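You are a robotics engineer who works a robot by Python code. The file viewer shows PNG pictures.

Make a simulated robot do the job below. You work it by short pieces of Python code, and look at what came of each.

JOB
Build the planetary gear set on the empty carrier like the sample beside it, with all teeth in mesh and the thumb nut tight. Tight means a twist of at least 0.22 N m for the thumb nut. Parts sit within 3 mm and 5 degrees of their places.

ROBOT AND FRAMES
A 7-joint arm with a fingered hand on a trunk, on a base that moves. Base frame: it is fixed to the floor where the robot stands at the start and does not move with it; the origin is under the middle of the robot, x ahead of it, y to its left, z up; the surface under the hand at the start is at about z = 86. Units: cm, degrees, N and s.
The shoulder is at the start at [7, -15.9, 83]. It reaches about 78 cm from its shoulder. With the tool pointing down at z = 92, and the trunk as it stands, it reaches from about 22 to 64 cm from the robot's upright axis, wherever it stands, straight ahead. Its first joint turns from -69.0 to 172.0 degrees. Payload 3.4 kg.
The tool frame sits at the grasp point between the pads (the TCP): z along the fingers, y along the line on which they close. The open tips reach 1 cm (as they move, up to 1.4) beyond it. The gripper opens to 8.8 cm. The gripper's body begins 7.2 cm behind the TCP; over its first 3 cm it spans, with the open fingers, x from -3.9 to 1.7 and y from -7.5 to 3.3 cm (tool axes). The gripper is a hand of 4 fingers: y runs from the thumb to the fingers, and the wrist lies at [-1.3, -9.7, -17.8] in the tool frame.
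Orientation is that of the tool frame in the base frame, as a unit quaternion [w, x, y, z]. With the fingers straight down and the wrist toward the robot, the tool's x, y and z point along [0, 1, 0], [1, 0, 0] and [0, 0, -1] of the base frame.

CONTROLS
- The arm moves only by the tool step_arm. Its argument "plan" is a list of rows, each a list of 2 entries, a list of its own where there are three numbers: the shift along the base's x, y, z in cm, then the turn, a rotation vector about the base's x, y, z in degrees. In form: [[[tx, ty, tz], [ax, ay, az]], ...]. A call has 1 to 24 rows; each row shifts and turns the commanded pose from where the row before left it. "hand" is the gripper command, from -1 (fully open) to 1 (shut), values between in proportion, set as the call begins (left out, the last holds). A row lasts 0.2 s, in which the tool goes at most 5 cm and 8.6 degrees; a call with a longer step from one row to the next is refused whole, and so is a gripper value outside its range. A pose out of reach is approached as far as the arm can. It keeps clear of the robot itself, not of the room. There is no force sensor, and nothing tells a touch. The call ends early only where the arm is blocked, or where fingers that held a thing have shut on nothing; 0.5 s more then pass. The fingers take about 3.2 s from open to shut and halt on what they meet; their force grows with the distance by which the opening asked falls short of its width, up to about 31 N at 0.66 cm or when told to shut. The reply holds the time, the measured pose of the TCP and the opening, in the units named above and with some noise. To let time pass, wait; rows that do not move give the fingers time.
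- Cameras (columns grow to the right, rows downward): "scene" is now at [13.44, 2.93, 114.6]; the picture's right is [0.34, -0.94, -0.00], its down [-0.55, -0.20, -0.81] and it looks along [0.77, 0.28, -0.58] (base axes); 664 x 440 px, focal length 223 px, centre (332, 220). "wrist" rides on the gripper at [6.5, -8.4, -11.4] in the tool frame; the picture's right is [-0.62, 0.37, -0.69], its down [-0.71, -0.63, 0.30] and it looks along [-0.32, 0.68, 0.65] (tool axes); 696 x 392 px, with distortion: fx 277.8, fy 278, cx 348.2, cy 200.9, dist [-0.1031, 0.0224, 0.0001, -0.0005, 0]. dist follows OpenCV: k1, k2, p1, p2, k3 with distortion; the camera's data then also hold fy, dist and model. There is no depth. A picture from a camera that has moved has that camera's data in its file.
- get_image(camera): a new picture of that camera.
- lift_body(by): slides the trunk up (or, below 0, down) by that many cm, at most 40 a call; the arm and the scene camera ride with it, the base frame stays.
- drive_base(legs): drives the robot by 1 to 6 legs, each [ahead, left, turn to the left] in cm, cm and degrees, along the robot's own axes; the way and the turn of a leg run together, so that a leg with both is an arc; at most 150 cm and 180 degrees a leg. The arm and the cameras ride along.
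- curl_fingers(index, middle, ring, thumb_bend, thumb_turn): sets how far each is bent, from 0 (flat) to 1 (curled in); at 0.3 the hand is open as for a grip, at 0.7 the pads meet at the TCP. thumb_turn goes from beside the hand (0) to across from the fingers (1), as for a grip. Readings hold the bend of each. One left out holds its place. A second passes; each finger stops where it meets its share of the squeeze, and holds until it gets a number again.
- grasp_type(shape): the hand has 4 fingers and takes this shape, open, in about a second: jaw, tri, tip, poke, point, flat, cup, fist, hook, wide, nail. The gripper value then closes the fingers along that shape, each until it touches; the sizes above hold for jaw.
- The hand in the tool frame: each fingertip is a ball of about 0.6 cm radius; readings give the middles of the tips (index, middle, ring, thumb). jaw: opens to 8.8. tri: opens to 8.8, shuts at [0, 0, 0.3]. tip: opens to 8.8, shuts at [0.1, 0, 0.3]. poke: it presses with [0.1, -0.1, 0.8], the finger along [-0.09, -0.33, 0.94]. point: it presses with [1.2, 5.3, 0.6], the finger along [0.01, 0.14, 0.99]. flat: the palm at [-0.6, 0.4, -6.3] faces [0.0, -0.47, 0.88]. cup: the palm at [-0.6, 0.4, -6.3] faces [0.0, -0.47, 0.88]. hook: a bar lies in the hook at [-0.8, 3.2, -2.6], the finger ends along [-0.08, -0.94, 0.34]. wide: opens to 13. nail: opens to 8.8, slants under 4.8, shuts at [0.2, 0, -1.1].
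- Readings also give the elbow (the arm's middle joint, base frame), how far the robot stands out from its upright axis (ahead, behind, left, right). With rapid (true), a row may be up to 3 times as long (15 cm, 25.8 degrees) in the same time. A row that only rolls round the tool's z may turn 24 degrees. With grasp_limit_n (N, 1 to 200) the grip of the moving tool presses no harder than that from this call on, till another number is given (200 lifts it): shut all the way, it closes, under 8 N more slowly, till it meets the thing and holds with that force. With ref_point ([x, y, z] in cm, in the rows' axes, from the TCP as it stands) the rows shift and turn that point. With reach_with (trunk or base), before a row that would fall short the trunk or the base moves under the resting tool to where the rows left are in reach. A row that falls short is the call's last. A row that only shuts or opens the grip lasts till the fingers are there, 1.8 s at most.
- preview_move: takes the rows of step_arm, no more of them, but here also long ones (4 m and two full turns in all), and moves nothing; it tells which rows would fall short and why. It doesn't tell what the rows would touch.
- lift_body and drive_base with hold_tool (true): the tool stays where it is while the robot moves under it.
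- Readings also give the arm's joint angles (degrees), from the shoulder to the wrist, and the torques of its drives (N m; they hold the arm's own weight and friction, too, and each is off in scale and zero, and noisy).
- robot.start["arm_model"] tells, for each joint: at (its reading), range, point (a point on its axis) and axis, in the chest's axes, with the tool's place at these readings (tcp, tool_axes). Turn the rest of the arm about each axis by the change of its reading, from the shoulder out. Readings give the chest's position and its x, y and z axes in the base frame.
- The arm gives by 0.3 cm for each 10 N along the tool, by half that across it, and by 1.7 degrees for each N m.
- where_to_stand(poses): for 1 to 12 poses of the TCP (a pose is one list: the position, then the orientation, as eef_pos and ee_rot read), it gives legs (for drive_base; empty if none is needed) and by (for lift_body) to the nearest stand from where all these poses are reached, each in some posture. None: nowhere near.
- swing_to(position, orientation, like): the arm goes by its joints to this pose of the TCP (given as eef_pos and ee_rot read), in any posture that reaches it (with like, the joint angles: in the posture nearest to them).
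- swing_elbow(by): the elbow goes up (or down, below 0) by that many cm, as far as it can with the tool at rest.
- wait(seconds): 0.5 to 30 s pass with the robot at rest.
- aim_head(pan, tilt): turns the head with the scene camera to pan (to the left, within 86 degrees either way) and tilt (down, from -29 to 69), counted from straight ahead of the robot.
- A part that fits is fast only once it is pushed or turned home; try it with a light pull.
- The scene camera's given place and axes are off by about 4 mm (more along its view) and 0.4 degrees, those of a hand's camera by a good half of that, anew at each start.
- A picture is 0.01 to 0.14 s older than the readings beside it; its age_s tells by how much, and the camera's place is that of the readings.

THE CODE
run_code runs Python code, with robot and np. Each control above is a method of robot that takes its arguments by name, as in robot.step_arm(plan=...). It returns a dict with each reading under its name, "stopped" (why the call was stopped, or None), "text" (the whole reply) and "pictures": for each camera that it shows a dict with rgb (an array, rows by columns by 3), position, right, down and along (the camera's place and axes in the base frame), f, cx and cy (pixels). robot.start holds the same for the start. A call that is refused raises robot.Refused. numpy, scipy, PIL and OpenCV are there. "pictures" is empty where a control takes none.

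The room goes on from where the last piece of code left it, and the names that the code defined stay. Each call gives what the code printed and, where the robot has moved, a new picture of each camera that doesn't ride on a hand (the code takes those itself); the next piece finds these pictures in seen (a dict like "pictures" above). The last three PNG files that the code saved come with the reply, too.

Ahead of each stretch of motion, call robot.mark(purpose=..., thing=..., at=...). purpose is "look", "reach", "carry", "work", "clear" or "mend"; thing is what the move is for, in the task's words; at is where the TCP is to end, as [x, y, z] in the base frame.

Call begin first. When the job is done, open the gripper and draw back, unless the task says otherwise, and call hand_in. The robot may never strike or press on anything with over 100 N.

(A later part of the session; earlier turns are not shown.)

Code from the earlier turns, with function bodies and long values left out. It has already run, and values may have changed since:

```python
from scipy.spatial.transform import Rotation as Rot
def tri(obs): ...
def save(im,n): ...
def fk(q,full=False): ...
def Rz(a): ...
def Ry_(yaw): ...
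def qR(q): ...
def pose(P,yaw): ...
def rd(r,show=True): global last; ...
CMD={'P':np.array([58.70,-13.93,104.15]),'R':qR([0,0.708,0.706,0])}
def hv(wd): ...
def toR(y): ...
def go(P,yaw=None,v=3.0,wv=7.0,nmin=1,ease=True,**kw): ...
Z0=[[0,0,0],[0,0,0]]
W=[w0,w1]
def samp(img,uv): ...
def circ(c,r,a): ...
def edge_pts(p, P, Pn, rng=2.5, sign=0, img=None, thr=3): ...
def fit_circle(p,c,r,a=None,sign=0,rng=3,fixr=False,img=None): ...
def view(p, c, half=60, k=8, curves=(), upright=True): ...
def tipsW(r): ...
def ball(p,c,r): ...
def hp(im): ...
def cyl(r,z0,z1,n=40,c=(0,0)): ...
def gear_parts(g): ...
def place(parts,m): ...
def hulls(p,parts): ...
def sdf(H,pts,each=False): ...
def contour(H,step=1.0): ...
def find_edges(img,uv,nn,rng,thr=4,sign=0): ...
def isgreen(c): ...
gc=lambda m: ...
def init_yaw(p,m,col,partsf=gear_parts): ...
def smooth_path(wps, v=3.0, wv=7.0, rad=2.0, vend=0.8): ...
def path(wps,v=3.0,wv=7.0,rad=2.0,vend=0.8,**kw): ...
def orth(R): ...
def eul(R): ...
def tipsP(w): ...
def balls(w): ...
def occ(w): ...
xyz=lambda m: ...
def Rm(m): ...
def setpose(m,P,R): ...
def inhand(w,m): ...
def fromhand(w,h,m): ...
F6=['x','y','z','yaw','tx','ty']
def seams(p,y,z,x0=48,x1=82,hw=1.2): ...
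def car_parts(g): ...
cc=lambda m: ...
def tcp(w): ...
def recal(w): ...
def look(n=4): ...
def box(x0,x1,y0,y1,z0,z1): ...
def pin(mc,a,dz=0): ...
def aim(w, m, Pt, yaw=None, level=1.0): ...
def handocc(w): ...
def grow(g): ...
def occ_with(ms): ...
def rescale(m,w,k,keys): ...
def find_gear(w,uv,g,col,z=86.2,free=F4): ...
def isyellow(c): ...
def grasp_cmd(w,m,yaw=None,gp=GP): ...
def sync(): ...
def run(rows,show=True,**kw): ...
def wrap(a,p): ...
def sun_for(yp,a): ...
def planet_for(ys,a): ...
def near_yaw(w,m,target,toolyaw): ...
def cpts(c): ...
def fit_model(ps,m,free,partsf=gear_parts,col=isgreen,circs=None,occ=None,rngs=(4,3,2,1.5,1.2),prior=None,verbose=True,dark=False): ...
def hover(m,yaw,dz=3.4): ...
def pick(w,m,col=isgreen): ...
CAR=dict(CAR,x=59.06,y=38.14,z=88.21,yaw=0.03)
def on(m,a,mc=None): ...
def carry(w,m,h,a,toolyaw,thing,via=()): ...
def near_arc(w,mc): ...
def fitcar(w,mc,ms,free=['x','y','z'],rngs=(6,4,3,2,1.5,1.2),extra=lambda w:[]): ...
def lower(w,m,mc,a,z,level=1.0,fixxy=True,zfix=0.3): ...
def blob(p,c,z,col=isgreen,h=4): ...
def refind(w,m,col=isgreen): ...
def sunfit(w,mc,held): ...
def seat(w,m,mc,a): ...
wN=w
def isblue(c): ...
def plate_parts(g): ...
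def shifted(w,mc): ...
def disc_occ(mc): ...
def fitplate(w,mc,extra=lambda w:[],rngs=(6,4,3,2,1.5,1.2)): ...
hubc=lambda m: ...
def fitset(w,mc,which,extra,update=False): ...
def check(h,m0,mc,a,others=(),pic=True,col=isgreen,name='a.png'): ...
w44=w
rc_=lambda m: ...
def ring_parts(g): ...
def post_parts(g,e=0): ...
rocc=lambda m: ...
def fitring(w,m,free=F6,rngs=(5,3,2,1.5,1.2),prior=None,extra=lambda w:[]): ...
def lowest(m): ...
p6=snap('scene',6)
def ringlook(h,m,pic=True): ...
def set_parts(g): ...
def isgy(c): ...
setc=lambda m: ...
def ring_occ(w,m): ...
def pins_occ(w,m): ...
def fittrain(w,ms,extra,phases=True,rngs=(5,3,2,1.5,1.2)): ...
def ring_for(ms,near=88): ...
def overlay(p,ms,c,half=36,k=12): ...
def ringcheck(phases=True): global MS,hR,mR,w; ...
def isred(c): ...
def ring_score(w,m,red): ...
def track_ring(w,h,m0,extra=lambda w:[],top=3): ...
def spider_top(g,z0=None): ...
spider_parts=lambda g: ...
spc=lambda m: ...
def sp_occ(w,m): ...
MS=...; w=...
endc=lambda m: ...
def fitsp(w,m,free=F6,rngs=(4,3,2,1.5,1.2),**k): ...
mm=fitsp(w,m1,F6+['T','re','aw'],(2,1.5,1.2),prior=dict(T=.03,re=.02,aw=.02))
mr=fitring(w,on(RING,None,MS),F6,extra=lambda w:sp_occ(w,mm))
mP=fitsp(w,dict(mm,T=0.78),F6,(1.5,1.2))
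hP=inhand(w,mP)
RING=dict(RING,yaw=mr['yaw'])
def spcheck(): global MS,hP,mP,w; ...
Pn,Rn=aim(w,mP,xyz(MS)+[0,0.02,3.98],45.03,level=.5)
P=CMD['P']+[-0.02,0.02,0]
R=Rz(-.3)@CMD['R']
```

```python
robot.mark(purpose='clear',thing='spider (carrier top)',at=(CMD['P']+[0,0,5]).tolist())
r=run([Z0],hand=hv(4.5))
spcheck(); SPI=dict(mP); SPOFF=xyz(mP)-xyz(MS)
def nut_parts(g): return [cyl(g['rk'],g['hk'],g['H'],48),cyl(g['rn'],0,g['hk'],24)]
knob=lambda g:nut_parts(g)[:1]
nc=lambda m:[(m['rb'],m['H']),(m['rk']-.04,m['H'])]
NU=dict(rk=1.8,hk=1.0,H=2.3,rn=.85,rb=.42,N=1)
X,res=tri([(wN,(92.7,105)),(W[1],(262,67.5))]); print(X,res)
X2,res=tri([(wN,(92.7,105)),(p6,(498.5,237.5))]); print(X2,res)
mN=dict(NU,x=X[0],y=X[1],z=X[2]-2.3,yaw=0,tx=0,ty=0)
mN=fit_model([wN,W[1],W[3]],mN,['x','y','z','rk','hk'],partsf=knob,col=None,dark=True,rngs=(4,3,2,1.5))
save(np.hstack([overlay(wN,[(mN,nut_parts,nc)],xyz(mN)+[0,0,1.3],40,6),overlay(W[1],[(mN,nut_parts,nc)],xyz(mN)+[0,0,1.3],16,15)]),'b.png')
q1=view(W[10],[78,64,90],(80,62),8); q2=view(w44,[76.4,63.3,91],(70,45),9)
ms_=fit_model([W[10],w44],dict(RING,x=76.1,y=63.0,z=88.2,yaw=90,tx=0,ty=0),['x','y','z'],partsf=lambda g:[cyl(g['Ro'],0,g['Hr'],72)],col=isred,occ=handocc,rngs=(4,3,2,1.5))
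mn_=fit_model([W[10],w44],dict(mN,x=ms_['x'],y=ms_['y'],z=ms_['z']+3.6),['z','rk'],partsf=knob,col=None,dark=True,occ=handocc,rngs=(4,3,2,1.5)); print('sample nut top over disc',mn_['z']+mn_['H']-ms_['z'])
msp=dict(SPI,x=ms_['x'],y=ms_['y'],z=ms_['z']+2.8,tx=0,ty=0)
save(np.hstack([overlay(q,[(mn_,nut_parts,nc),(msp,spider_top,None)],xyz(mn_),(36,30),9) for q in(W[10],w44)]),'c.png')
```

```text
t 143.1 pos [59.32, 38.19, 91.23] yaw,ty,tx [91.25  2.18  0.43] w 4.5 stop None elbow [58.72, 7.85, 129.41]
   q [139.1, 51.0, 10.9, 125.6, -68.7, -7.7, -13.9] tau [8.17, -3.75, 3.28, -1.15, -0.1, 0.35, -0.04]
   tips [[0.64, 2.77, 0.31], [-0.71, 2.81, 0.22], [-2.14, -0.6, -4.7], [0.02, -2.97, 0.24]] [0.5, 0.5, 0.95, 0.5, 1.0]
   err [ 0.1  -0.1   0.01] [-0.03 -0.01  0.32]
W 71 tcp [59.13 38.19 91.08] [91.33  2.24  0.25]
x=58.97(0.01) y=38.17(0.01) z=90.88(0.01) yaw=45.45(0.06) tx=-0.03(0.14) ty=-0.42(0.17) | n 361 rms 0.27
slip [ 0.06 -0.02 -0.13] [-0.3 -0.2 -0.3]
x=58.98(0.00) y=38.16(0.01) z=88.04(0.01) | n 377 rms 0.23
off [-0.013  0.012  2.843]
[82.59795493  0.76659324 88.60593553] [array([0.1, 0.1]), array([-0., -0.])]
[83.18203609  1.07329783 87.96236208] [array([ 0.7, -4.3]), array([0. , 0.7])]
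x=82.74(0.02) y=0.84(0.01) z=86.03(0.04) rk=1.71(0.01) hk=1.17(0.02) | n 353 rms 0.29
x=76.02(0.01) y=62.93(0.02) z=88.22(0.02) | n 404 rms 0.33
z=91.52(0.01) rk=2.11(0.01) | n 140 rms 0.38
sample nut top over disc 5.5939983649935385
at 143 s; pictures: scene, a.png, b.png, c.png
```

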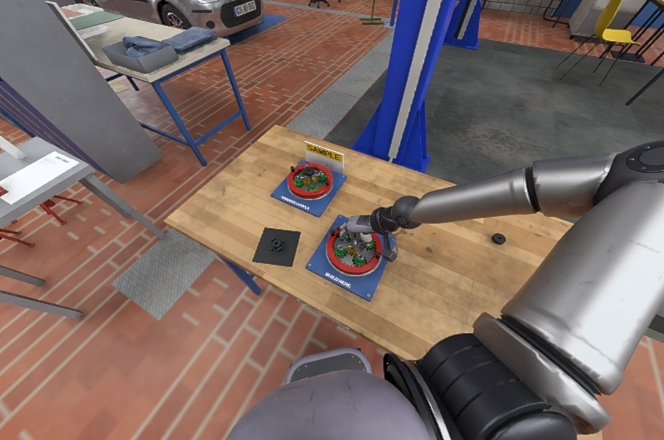

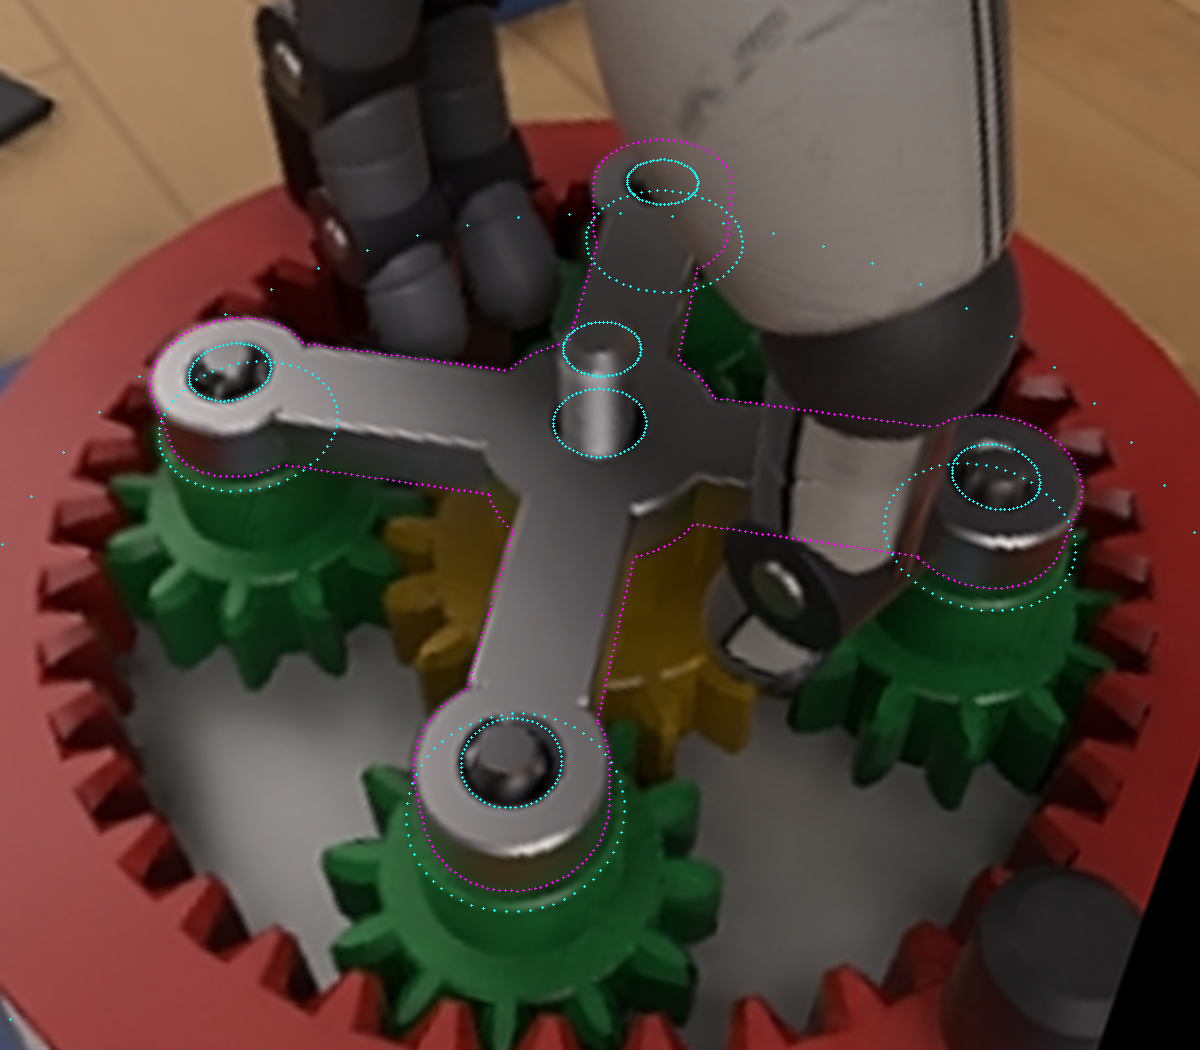

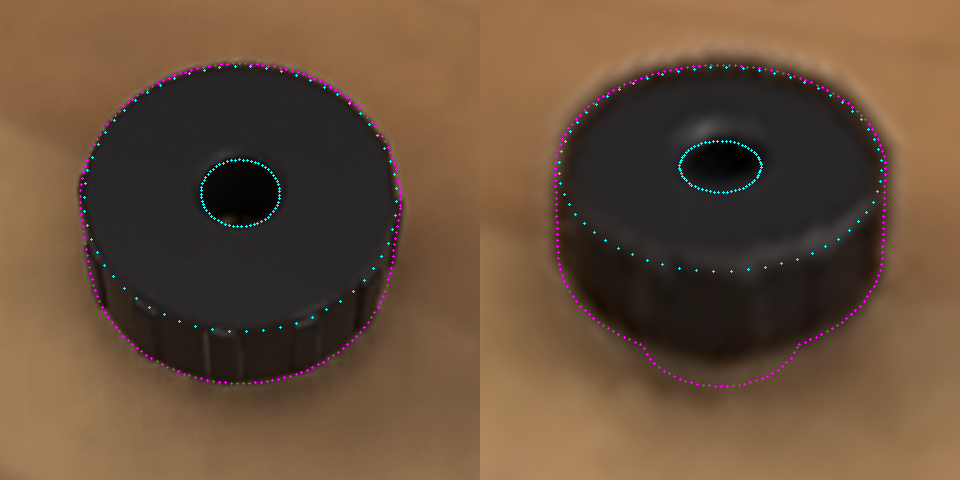

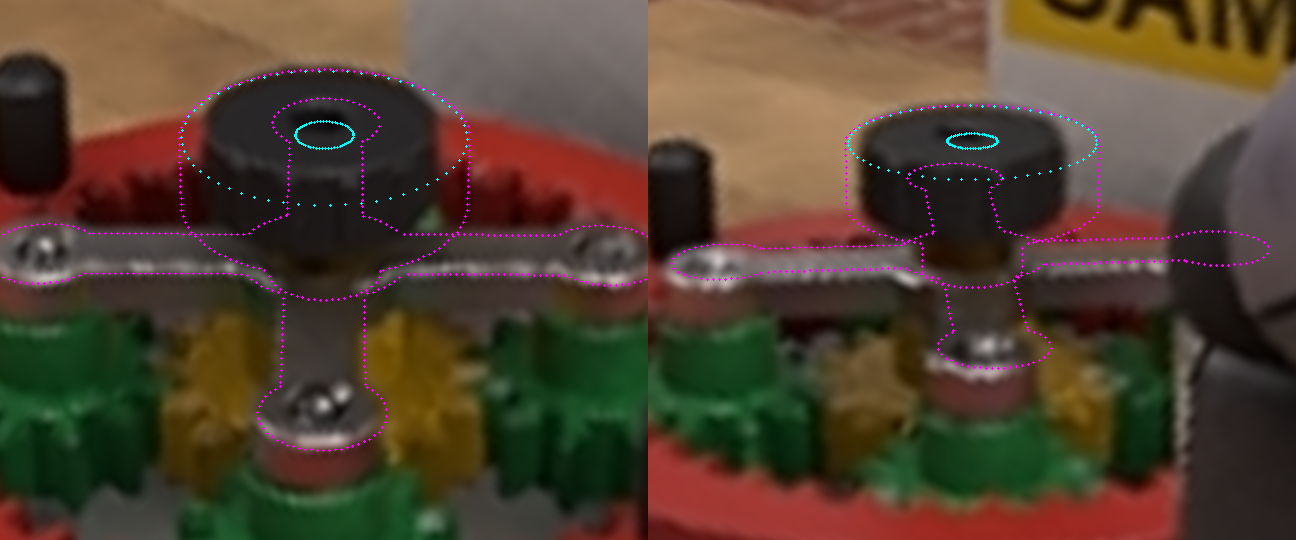

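```python
dl=np.degrees(Rot.from_matrix(Ry_(90)@CMD['R'].T).as_rotvec()).tolist()
for n,a in((12,15),(9,-15)):
    print(robot.preview_move(plan=[[[0,0,3],dl]]+[[[0,0,0],[0,0,a]]]*n)['text'][:330])
NU.update(rk=1.72,hk=1.03,H=2.2,rn=.8)
mN=dict(NU,x=82.72,y=0.83,z=86.17,yaw=0,tx=0,ty=0)
GN=np.array([0.12,0.22,1.74])
Ph=xyz(mN)-Ry_(10)@GN+[0,0,3.4]
rows=smooth_path([(CMD['P']+[0,0,5],None),([68,27,96.5],55),(Ph+[-1.5,2.5,3],10),(Ph,10)],v=4.2,wv=8,vend=1.0,rad=2.5)
t=robot.preview_move(plan=rows+[[[0,0,-3.4],[0,0,0]]])['text'];print(len(rows),t[:300])
def fitnut(w,m,free=['x','y','z'],rngs=(6,4,3,2,1.5,1.2),**k): return fit_model(w,m,free,partsf=knob,col=None,dark=True,circs=lambda m:[(m['rb'],m['H'])],occ=handocc,rngs=rngs,**k)
if t.startswith('every'):
    robot.mark(purpose='reach',thing='thumb nut',at=(Ph-[0,0,3.4]).tolist())
    r=run(rows)
    w=look(6); print(seams(w,6,86.17,76,98),seams(W[41],-5,86.11,76,98))
    mN=fitnut(w,mN); print(inhand(w,mN)[0])
    save(overlay(w,[(mN,nut_parts,nc)],xyz(mN)+[0,0,1.5],(70,60),8),'a.png')
```

```text
every row is in reach
fingertips at the last pose, as now bent (base frame): [[59.8, 35.4, 94.1], [58.4, 35.4, 94.1], [57.0, 38.8, 99.1], [59.1, 41.2, 94.2]]
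every row is in reach
fingertips at the last pose, as now bent (base frame): [[61.6, 36.8, 94.1], [60.6, 35.8, 94.1], [57.2, 37.2, 99.1], [57.0, 40.3, 94.2]]
17 every row is in reach
fingertips at the last pose, as now bent (base frame): [[85.1, 1.8, 87.8], [85.3, 0.4, 87.8], [82.2, -1.5, 92.8], [79.5, 0.1, 87.9]]
t 147.6 pos [82.44, 0.62, 91.25] yaw,ty,tx [10.23 -0.1  -0.23] w 4.51 stop None elbow [57.25, 7.99, 131.94]
   q [143.0, 42.1, -51.7, 94.0, -86.6, 25.5, 63.6] tau [5.97, -8.74, -0.87, -4.13, 0.03, 0.22, 0.07]
   tips [[0.72, 2.85, 0.31], [-0.71, 2.81, 0.22], [-2.14, -0.6, -4.7], [0.02, -2.97, 0.24]] [0.49, 0.5, 0.95, 0.5, 1.0]
   err [-0.08 -0.05 -0.06] [-0.24 -0.1   0.23]
W 72 tcp [82.35  0.55 91.24] [ 1.017e+01 -1.000e-02 -3.800e-01]
[79.44 83.64 87.84 92.24 93.79 96.21] [79.44 83.64 87.84 91.81 96.24]
x=82.86(0.02) y=1.09(0.01) z=86.09(0.02) | n 212 rms 0.23
[0.47762744 0.61125072 5.15183556]
at 148 s; pictures: scene, a.png
```

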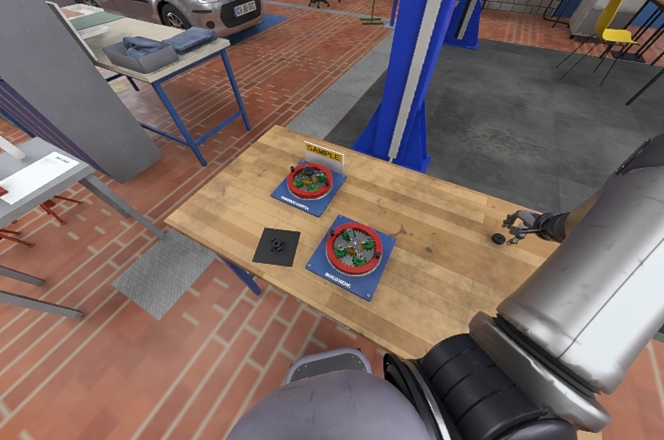

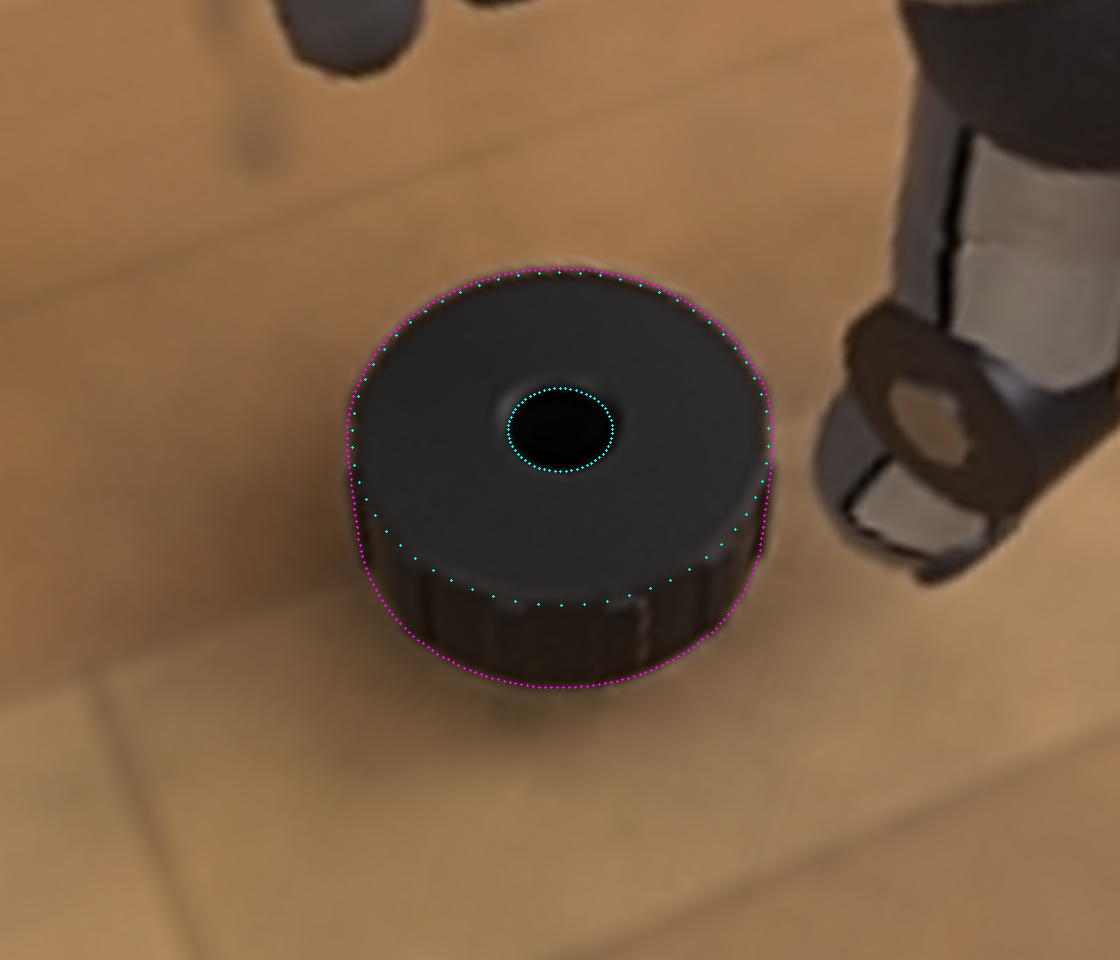

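```python
Pn,Rn=grasp_cmd(w,mN,None,GN)
r=path([(Pn+[0,0,2.3],Rn),(Pn+[0,0,.0],Rn)],v=.9,vend=.4,rad=.6,hand=hv(4.9),show=False)
w=look(6); mN=fitnut(w,mN); h=inhand(w,mN); e=h[0]-GN; print(e, last['fingertips'])
save(overlay(w,[(mN,nut_parts,nc)],xyz(mN)+[0,0,1.5],(70,60),7),'a.png')
F5=['x','y','z','tx','ty']
if np.abs(e).max()<0.45:
    if abs(e[2])>0.12 or np.abs(e[:2]).max()>0.12: r=run([[(tcp(w)[1]@e).tolist(),[0,0,0]]],show=False)
    r=run([Z0],hand=1,grasp_limit_n=10)
    w=look(6); mN=fitnut(w,fromhand(w,(GN,h[1]),mN)); mN=fitnut(w,mN,F5); hN=inhand(w,mN); print(hN[0])
    save(overlay(w,[(mN,nut_parts,nc)],xyz(mN)+[0,0,1.5],(70,60),7),'b.png')
```

```text
W 73 tcp [82.73  0.99 88.02] [10.03 -0.08 -0.36]
x=82.82(0.02) y=1.08(0.01) z=86.18(0.02) | n 202 rms 0.24
[-0.0300964  -0.11378172  0.10483089] [[0.74, 2.98, 0.32], [-0.66, 3.05, 0.28], [-2.14, -0.6, -4.7], [0.03, -3.1, 0.25]]
t 151.2 pos [82.78, 1.09, 87.99] yaw,ty,tx [10.23 -0.1  -0.23] w 2.92 stop None elbow [58.14, 6.7, 129.89]
   q [140.0, 47.4, -46.2, 91.3, -81.6, 22.3, 56.3] tau [6.77, -8.52, -0.59, -3.85, 0.09, 0.31, 0.01]
   tips [[0.8, 1.85, 0.32], [-0.7, 1.98, 0.3], [-2.05, -0.59, -5.09], [0.05, -2.06, 0.27]] [0.58, 0.58, 0.99, 0.56, 1.0]
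   err [-0.07  0.02  0.09] [-0.24 -0.1   0.23]
W 74 tcp [82.73  0.99 88.01] [10.03 -0.09 -0.36]
x=82.91(0.02) y=1.07(0.01) z=86.19(0.03) | n 120 rms 0.21
x=82.83(0.05) y=1.14(0.02) z=86.26(0.03) tx=1.44(0.50) ty=0.63(0.77) | n 122 rms 0.19
[0.14239667 0.12279048 1.74325507]
at 151 s; pictures: scene, a.png, b.png
```

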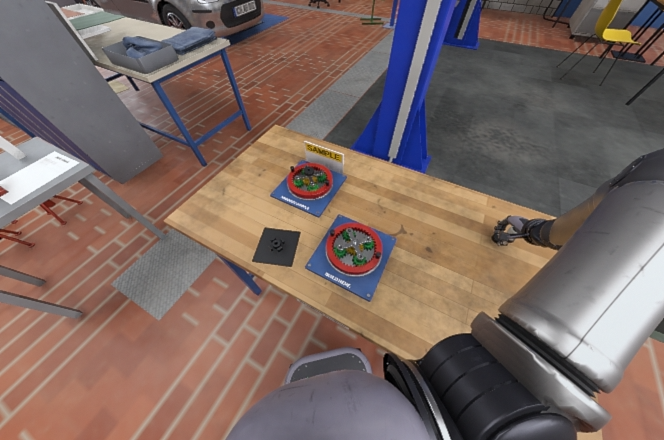

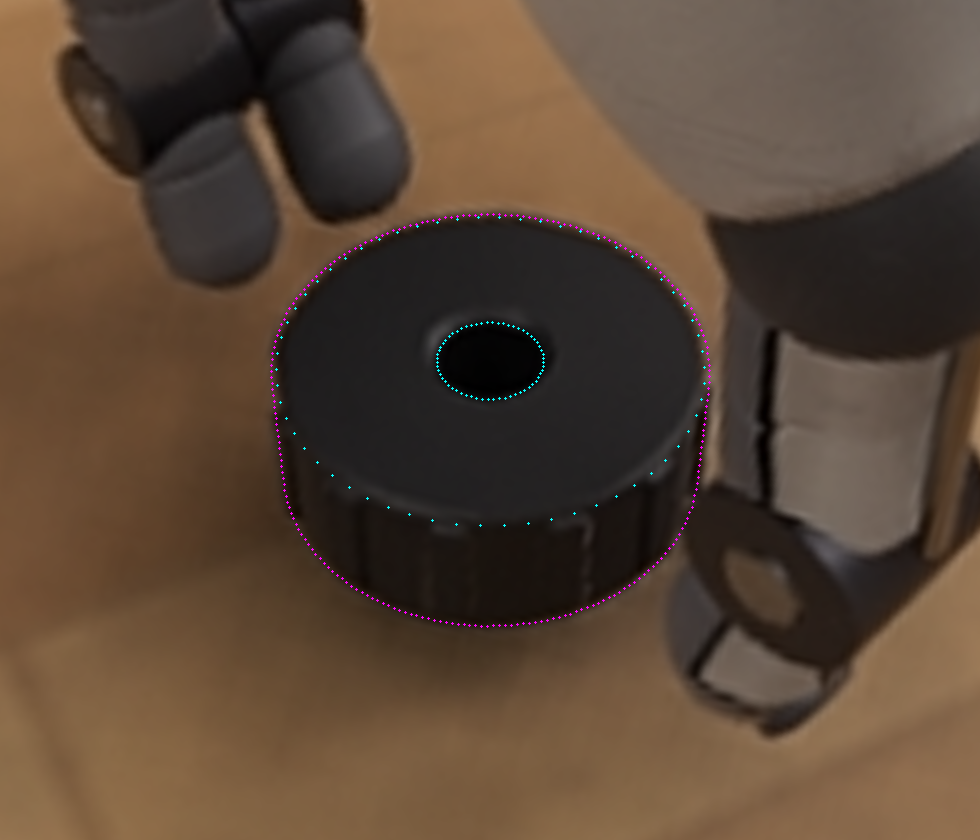

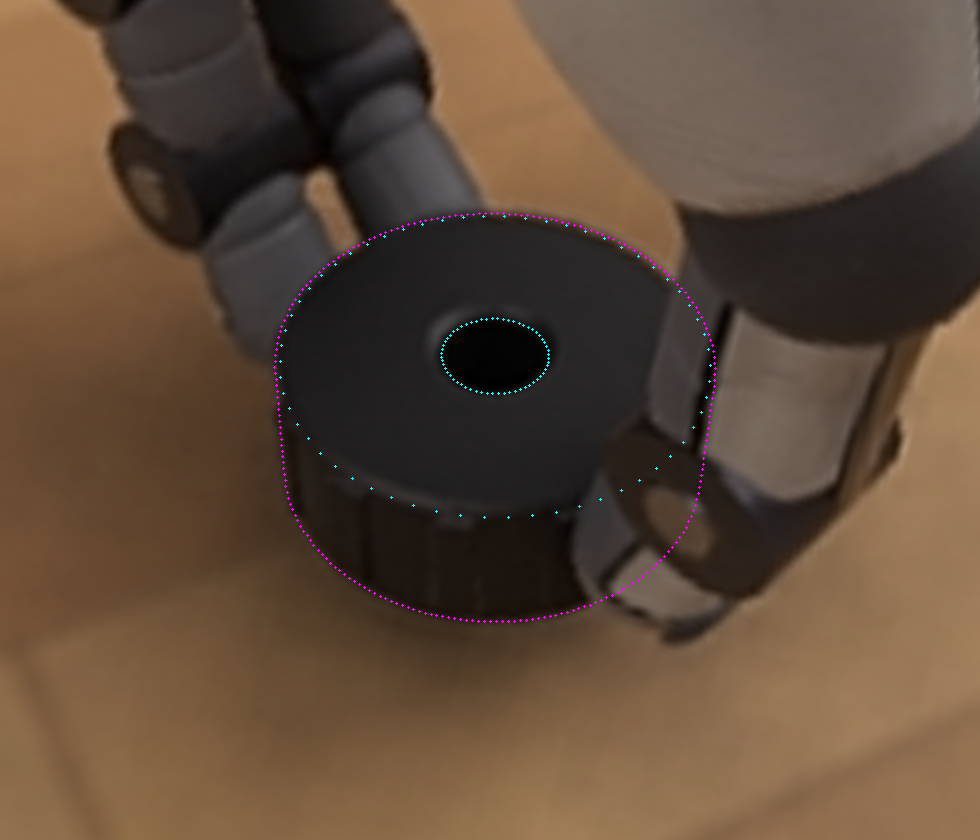

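```python
def chest(): return np.array(last['chest position']),np.array(last['chest axes']).T
def fkw(q):
    c,C=chest(); P,T,pts,axs=fk(q,True); return C@P+c,C@T,pts@C.T+c,axs@C.T
def jac(q):
    P,T,pts,axs=fkw(q); return np.vstack([np.cross(axs,(P-pts)/100).T,axs.T])
def sim(rows,q=None,every=3):
    q=np.array(last['joint angles'] if q is None else q,float)
    for i,(d,rv) in enumerate(rows):
        for k in range(6):
            q=q+np.degrees(np.linalg.pinv(jac(q))@np.r_[np.array(d)/100,np.radians(rv)]/6)
        if i%every==every-1 or i==len(rows)-1:
            P,T,pts,axs=fkw(q); print(i,'yaw',eul(orth(T))[0],'q',q.round(0),'elbow',pts[3].round(0))
    return q
def carry_rows(yend):
    Pn=xyz(CAR)+[0,0,5.4]-Ry_(yend)@hN[0]
    return smooth_path([(CMD['P']+[0,0,4],None),([77,14,96],45),([67,30,96.8],105),(np.r_[Pn[:2],96.6],yend-25),(Pn,yend)],v=3.2,wv=8.3,vend=1.0,rad=2.5)
rows=carry_rows(185); print(len(rows)); q=sim(rows,every=5)
q=sim([[[0,0,0],[0,0,-15]]]*12,q)
q=sim([[[0,0,0],[0,0,15]]]*15,q)
```

```text
25
4 yaw 31.08 q [149.  33. -50. 105. -95.  31.  57.] elbow [ 55.  10. 136.]
9 yaw 71.2 q [ 150.   23.  -40.  113. -112.   43.   46.] elbow [ 53.  14. 138.]
14 yaw 112.25 q [ 145.   14.  -25.  112. -128.   53.   39.] elbow [ 53.  20. 138.]
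19 yaw 153.28 q [ 140.    5.  -11.  105. -143.   64.   29.] elbow [ 52.  26. 137.]
24 yaw -174.94 q [ 133.   -0.   -5.   96. -157.   72.   17.] elbow [ 51.  29. 135.]
2 yaw 139.97 q [ 140.    6.  -10.  110. -135.   56.   33.] elbow [ 52.  25. 137.]
5 yaw 95.01 q [ 150.   14.   -9.  129. -102.   28.   37.] elbow [ 51.  20. 140.]
8 yaw 49.92 q [152.  -6.  -6. 142. -30.  29.  22.] elbow [ 44.  27. 141.]
11 yaw 4.88 q [157. -34.   5. 139.  15.  10.  45.] elbow [ 33.  35. 138.]
2 yaw 49.83 q [152.  -6.  -6. 142. -30.  31.  22.] elbow [ 45.  27. 141.]
5 yaw 94.71 q [ 150.   15.  -10.  130. -101.   28.   34.] elbow [ 51.  19. 139.]
8 yaw 139.78 q [ 140.    6.  -11.  112. -135.   55.   32.] elbow [ 52.  25. 137.]
11 yaw -175.32 q [ 134.   -0.   -6.   99. -158.   71.   16.] elbow [ 51.  29. 135.]
14 yaw -130.35 q [ 133.   -8.    1.   97. -179.   73.   -5.] elbow [ 49.  32. 135.]
at 151 s; pictures: none, as the robot has not moved
```

```python
Pn=xyz(CAR)+[0,0,5.3]-Ry_(185)@hN[0]
rows=smooth_path([(CMD['P']+[0,0,4],14),([77,14,96],50),([67,30,96.6],108),(np.r_[Pn[:2],96.3],165),(Pn,185)],v=3.2,wv=8.5,vend=1.3,rad=2.5)
t=robot.preview_move(plan=rows[:24])['text'];print(len(rows),t[:200])
def nut_occ(w,m): return hulls(w,place([cyl(m['rk']+.12,m['hk']-.1,m['H']+.1,24),cyl(1,0,1,12)],m))
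def spider_at(ms): P=xyz(ms)+[0,0,SPOFF[2]]; return dict(SPI,x=P[0],y=P[1],z=P[2],tx=0,ty=0)
def nutcheck(held=True,free=F5):
    global w,mN,hN,MS
    w=look(6)
    m0=fromhand(w,hN,mN) if held else mN
    MS=fittrain(w,MS,lambda w:sp_occ(w,spider_at(MS))+ring_occ(w,on(RING,None,MS))+nut_occ(w,m0),False,(7,5,3,2,1.5,1.2))
    if not held: m0=dict(mN,x=MS['x'],y=MS['y'],tx=0,ty=0)
    mN=fitnut(w,m0,free,(4,3,2,1.5,1.2),prior={k:v for k,v in dict(tx=1.5,ty=1.5,z=.15).items() if k in free}); h2=inhand(w,mN); print('in hand',h2[0].round(2),'off',(xyz(mN)-xyz(MS)).round(3))
    if held: hN=h2
    save(overlay(w,[(mN,nut_parts,nc),(spider_at(MS),spider_parts,spc)],xyz(MS)+[0,0,4],(120,105),5),'a.png')
if t.startswith('every') and len(rows)<=24:
    robot.mark(purpose='carry',thing='thumb nut',at=(Pn-[0,0,1]).tolist())
    r=run(rows)
    MS=dict(MS,x=59.0,y=38.1,z=88.17); nutcheck()
```

```text
24 every row is in reach
fingertips at the last pose, as now bent (base frame): [[57.2, 37.3, 95.1], [57.0, 38.8, 95.1], [59.5, 40.4, 100.5], [61.0, 38.4, 95.2]]
t 157.2 pos [59.01, 38.26, 95.37] yaw,ty,tx [-1.7506e+02  3.3000e-01  1.5000e-01] w 2.84 stop None elbow [49.51, 32.54, 134.18]
   q [131.7, -8.5, -12.1, 95.8, -147.6, 75.8, 9.3] tau [12.03, 0.86, -1.67, -3.31, -0.06, 0.34, 0.0]
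   tips [[0.75, 1.87, 0.35], [-0.77, 1.87, 0.28], [-2.11, -0.36, -5.55], [-0.03, -2.08, 0.11]] [0.58, 0.58, 1.0, 0.56, 1.0]
   err [-0.16 -0.03  0.12] [ 0.15  0.33 -0.06]
W 75 tcp [59.01 38.34 95.4 ] [-1.7503e+02  1.5000e-01  2.3000e-01]
x=59.51(0.02) y=37.92(0.01) z=89.56(0.05) | n 118 rms 0.35
x=58.89(0.04) y=38.30(0.02) z=93.61(0.03) tx=0.34(0.48) ty=-0.59(0.76) | n 124 rms 0.22
in hand [0.04 0.12 1.79] off [-0.624  0.379  4.046]
at 157 s; pictures: scene, a.png
```

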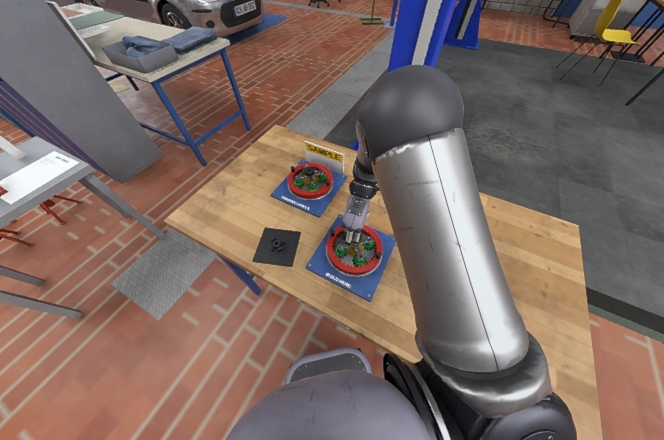

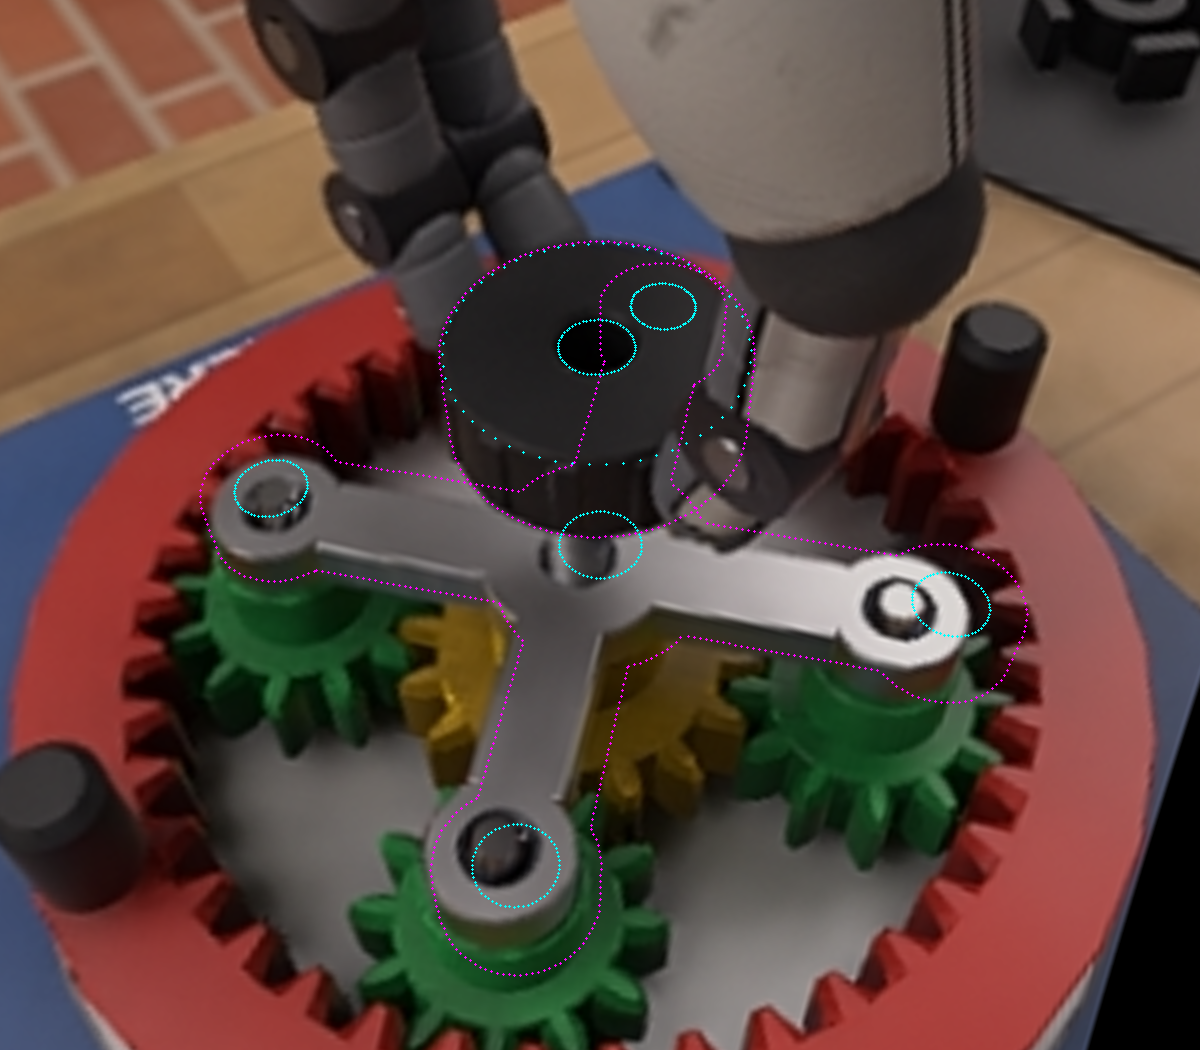

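```python
PR=dict(x=.3,y=.3,z=.15)
def fitassy(w,ms,nut):
    mr=fit_model(w,on(RING,None,ms),['x','y','z'],partsf=ring_parts,col=isred,occ=lambda w:rocc(on(RING,None,ms))(w)+nut_occ(w,nut),rngs=(9,5,3,1.5),prior=PR,verbose=False)
    ms=dict(ms,x=mr['x'],y=mr['y'],z=mr['z'])
    sp=fit_model(w,spider_at(ms),['x','y','z'],partsf=spider_parts,col=None,occ=lambda w:handocc(w)+nut_occ(w,nut),rngs=(2.5,1.5,1.2),prior=PR,verbose=False)
    tr=fittrain(w,ms,lambda w:sp_occ(w,sp)+ring_occ(w,mr)+nut_occ(w,nut),False,(2.5,1.5,1.2))
    E=np.array([xyz(mr),xyz(sp)-[0,0,SPOFF[2]],xyz(tr)]); print('   ring/spider/gears',E.round(2).tolist(),round(mr['_rms'],2),round(sp['_rms'],2))
    P=np.median(E,0); return dict(ms,x=P[0],y=P[1],z=P[2])
CO=np.array([0.12,0.22,0])
def nutcheck(held=True,free=F5):
    global w,mN,hN,MS,ZN
    w=look(6); nutfit(held,free)
def nutfit(held=True,free=F5):
    global w,mN,hN,MS,ZN
    c=np.array([58.98,37.95,88.17])+tcp(w)[1]@CO; ms=dict(MS,x=c[0],y=c[1],z=c[2])
    m0=fromhand(w,hN,mN) if held else dict(mN,x=c[0],y=c[1],z=c[2]+ZN,tx=0,ty=0)
    MS=fitassy(w,ms,m0)
    if not held: m0=dict(mN,x=MS['x'],y=MS['y'],z=MS['z']+ZN,tx=0,ty=0)
    mN=fitnut(w,m0,free,(5,4,3,2,1.5,1.2),prior={k:v for k,v in dict(tx=1.5,ty=1.5,z=.3).items() if k in free}); h2=inhand(w,mN); print('in hand',h2[0].round(2),'off',(xyz(mN)-xyz(MS)).round(3))
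    if held: hN=h2
    ZN=mN['z']-MS['z']
    save(overlay(w,[(mN,nut_parts,nc),(spider_at(MS),spider_parts,spc)],xyz(MS)+[0,0,4],(120,105),5),'a.png')
nutfit()
```

```text
x=58.68(0.01) y=38.11(0.01) z=88.19(0.02) | n 302 rms 0.31
   ring/spider/gears [[58.7, 38.14, 88.27], [58.72, 38.09, 88.25], [58.68, 38.11, 88.19]] 0.27 0.31
x=58.89(0.04) y=38.31(0.02) z=93.60(0.03) tx=0.56(0.48) ty=-0.70(0.77) | n 124 rms 0.21
in hand [0.03 0.12 1.8 ] off [0.187 0.197 5.347]
at 157 s; pictures: a.png
```

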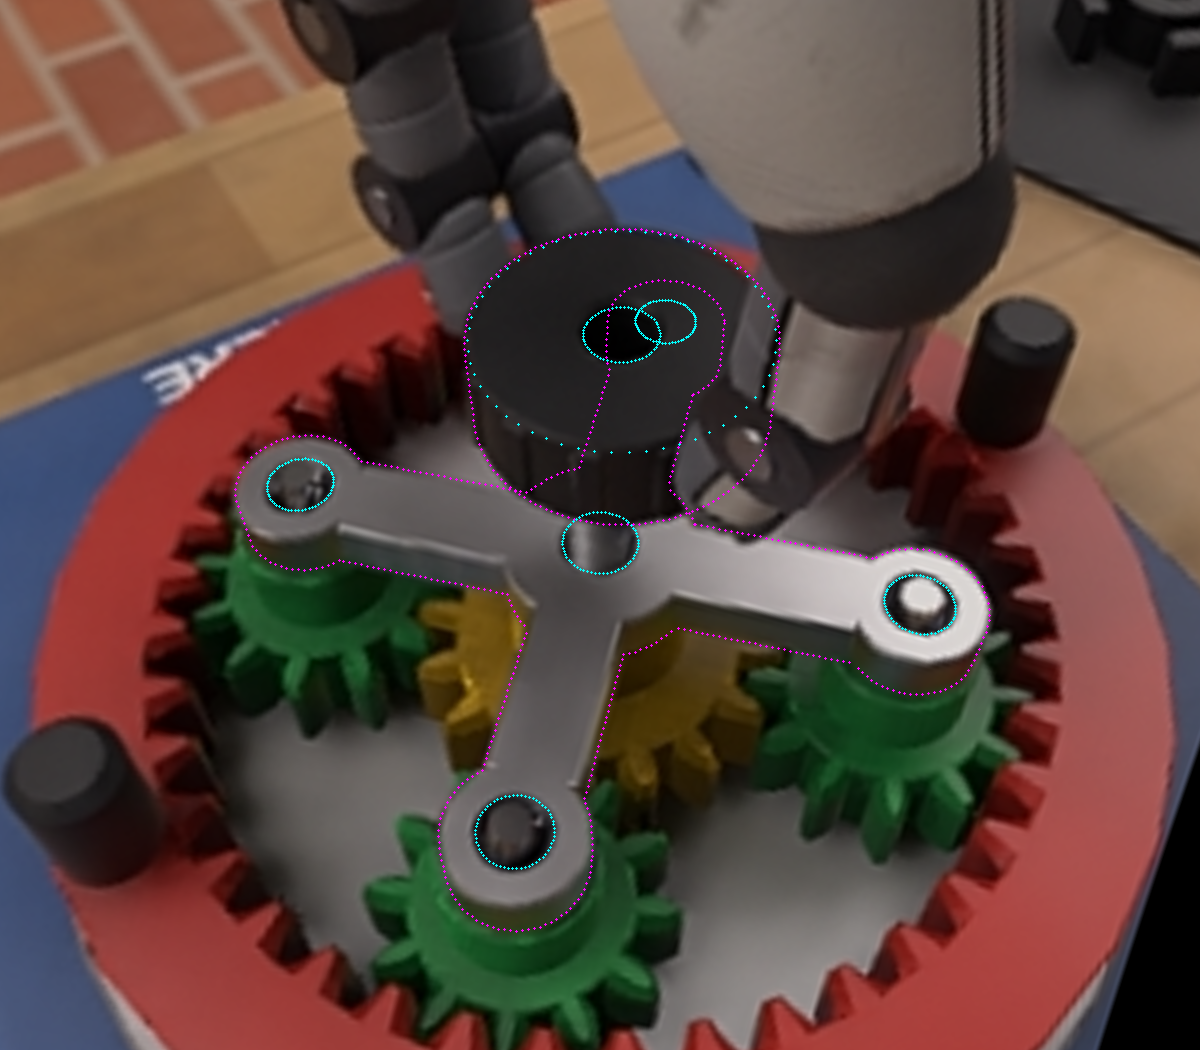

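```python
P=CMD['P']+[-0.17,-0.22,-0.48]
r=path([(P,None)],v=.25,vend=.15)
nutcheck()
```

```text
t 158.3 pos [58.83, 38.07, 95.03] yaw,ty,tx [-1.7506e+02  3.3000e-01  1.5000e-01] w 2.84 stop None elbow [49.61, 32.31, 133.69]
   q [131.4, -8.4, -12.0, 96.3, -147.4, 75.1, 8.9] tau [11.38, 1.39, -1.65, -3.11, -0.02, 0.31, -0.02]
   tips [[0.75, 1.87, 0.35], [-0.77, 1.87, 0.28], [-2.11, -0.36, -5.55], [-0.03, -2.08, 0.11]] [0.58, 0.58, 1.0, 0.56, 1.0]
   err [-0.17 -0.    0.26] [ 0.15  0.33 -0.06]
W 76 tcp [58.88 38.14 94.86] [-175.11    0.24    0.22]
x=58.71(0.01) y=38.08(0.01) z=88.08(0.02) | n 316 rms 0.29
   ring/spider/gears [[58.74, 38.11, 88.18], [58.75, 38.07, 88.15], [58.71, 38.08, 88.08]] 0.26 0.28
x=58.76(0.04) y=38.08(0.02) z=93.07(0.03) tx=0.27(0.47) ty=-0.45(0.75) | n 123 rms 0.20
in hand [0.05 0.12 1.79] off [ 2.400e-02 -3.000e-03  4.921e+00]
at 158 s; pictures: scene, a.png
```

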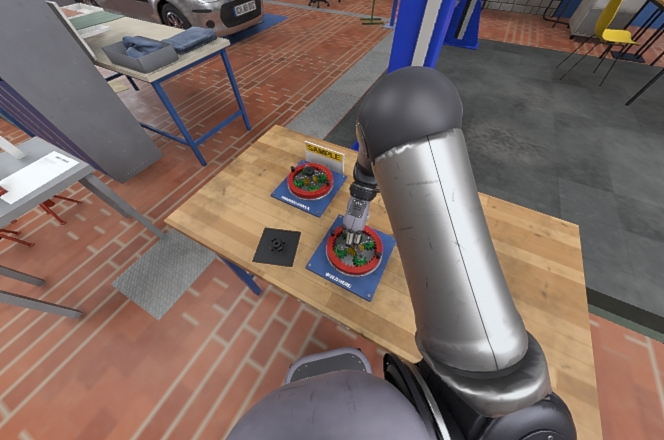

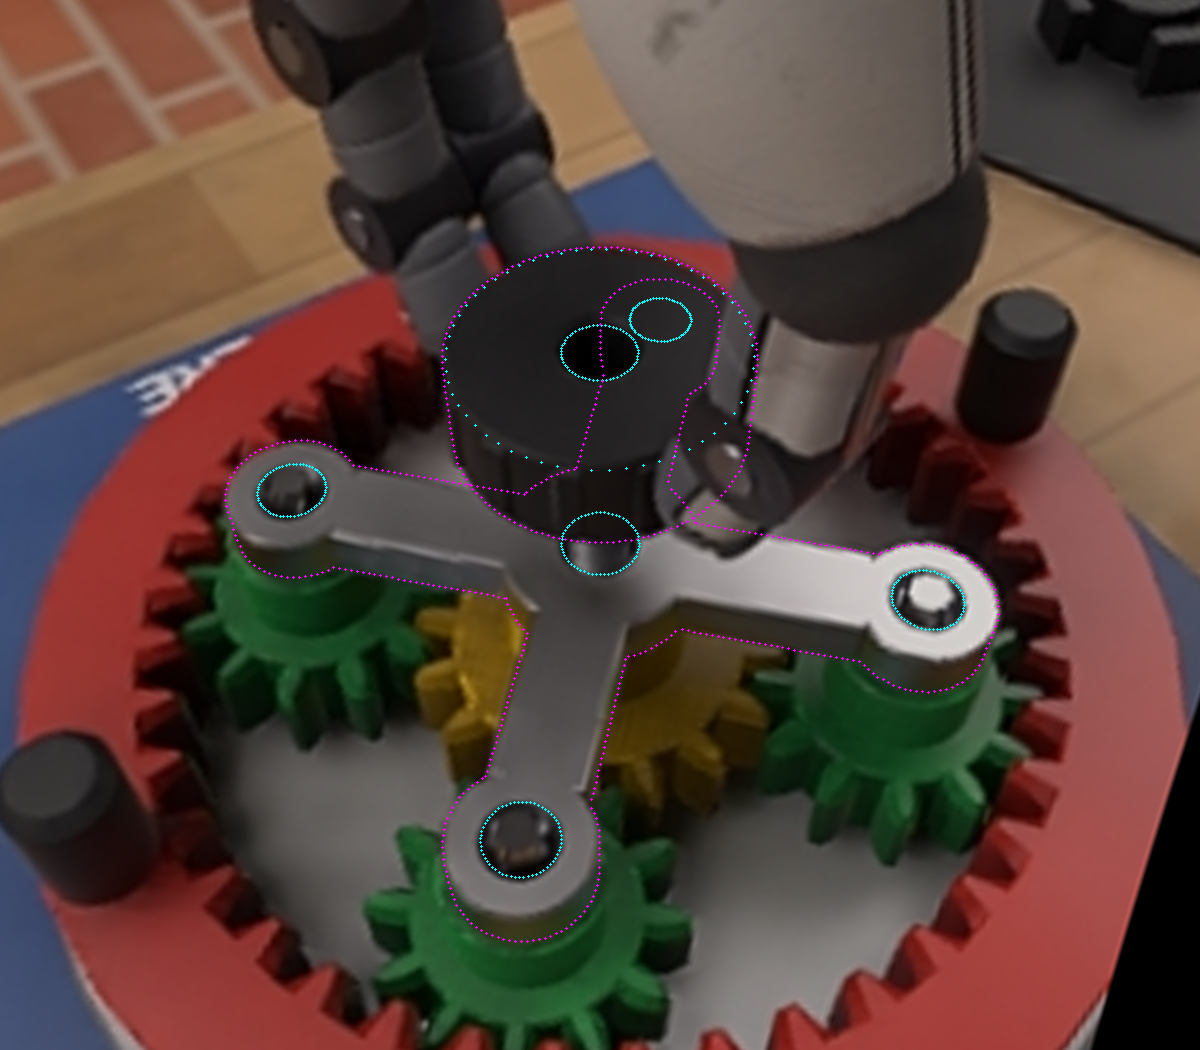

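```python
for st in(0.55,0.3,0.3):
    z0=ZN
    r=path([(CMD['P']-[0,0,st],None)],v=.2,vend=.12)
    nutcheck(); print('went',round(z0-ZN,2),'of',st)
    if z0-ZN<st-0.13: break
```

```text
t 159.4 pos [58.85, 38.06, 94.53] yaw,ty,tx [-1.7506e+02  3.3000e-01  1.5000e-01] w 2.84 stop None elbow [49.65, 32.61, 133.79]
   q [130.7, -8.4, -12.0, 96.2, -147.3, 74.5, 8.7] tau [12.08, 0.31, -1.57, -2.76, 0.12, 0.51, -0.08]
   tips [[0.75, 1.87, 0.35], [-0.77, 1.87, 0.28], [-2.11, -0.36, -5.55], [-0.03, -2.08, 0.11]] [0.58, 0.58, 1.0, 0.56, 1.0]
   err [-0.15 -0.01  0.31] [ 0.15  0.33 -0.06]
W 77 tcp [58.95 38.1  94.36] [-1.7509e+02  2.4000e-01  1.2000e-01]
x=58.77(0.01) y=38.07(0.01) z=88.07(0.02) | n 309 rms 0.32
   ring/spider/gears [[58.79, 38.1, 88.16], [58.81, 38.05, 88.13], [58.77, 38.07, 88.07]] 0.26 0.25
x=58.85(0.04) y=38.00(0.02) z=92.58(0.03) tx=-1.11(0.48) ty=-0.85(0.76) | n 118 rms 0.22
in hand [0.1  0.1  1.78] off [ 0.058 -0.065  4.441]
went 0.48 of 0.55
t 160.3 pos [58.79, 38.04, 94.15] yaw,ty,tx [-1.7506e+02  3.3000e-01  1.5000e-01] w 2.81 stop None elbow [49.87, 32.59, 133.64]
   q [130.2, -8.4, -12.0, 96.1, -147.2, 74.2, 8.5] tau [11.67, 0.99, -1.41, -2.31, 0.34, 0.55, -0.05]
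   tips [[0.75, 1.87, 0.35], [-0.77, 1.87, 0.28], [-2.11, -0.36, -5.55], [-0.03, -2.08, 0.11]] [0.59, 0.59, 1.0, 0.56, 1.0]
   err [-0.21 -0.03  0.23] [ 0.15  0.33 -0.06]
W 78 tcp [58.84 38.07 94.05] [-175.03    0.21    0.2 ]
x=58.62(0.01) y=38.07(0.00) z=88.06(0.02) | n 307 rms 0.30
   ring/spider/gears [[58.65, 38.1, 88.16], [58.66, 38.05, 88.13], [58.62, 38.07, 88.06]] 0.25 0.27
x=58.77(0.04) y=37.97(0.02) z=92.31(0.03) tx=-0.20(0.47) ty=-0.27(0.73) | n 102 rms 0.22
in hand [0.1  0.07 1.75] off [ 0.126 -0.097  4.176]
went 0.27 of 0.3
t 160.9 pos [58.86, 38.04, 94.13] yaw,ty,tx [-1.7506e+02  3.3000e-01  1.5000e-01] w 2.88 stop None elbow [49.97, 32.47, 133.16]
   q [130.0, -8.3, -12.1, 96.0, -147.1, 74.1, 8.4] tau [9.41, 1.24, -1.51, -2.5, -0.03, 0.02, -0.06]
   tips [[0.67, 1.73, 0.28], [-0.73, 1.87, 0.16], [-2.11, -0.36, -5.55], [-0.03, -2.08, 0.11]] [0.59, 0.59, 1.0, 0.56, 1.0]
   err [-0.14 -0.03  0.51] [ 0.15  0.33 -0.06]
W 79 tcp [58.82 38.2  94.06] [-175.06    0.29    0.27]
x=58.62(0.01) y=38.22(0.00) z=88.16(0.02) | n 309 rms 0.30
   ring/spider/gears [[58.64, 38.25, 88.25], [58.67, 38.2, 88.23], [58.62, 38.22, 88.16]] 0.26 0.27
x=58.76(0.05) y=38.13(0.02) z=92.38(0.03) tx=0.15(0.47) ty=-0.16(0.74) | n 104 rms 0.21
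in hand [0.07 0.05 1.68] off [ 0.122 -0.082  4.15 ]
went 0.03 of 0.3
at 161 s; pictures: scene, a.png
```

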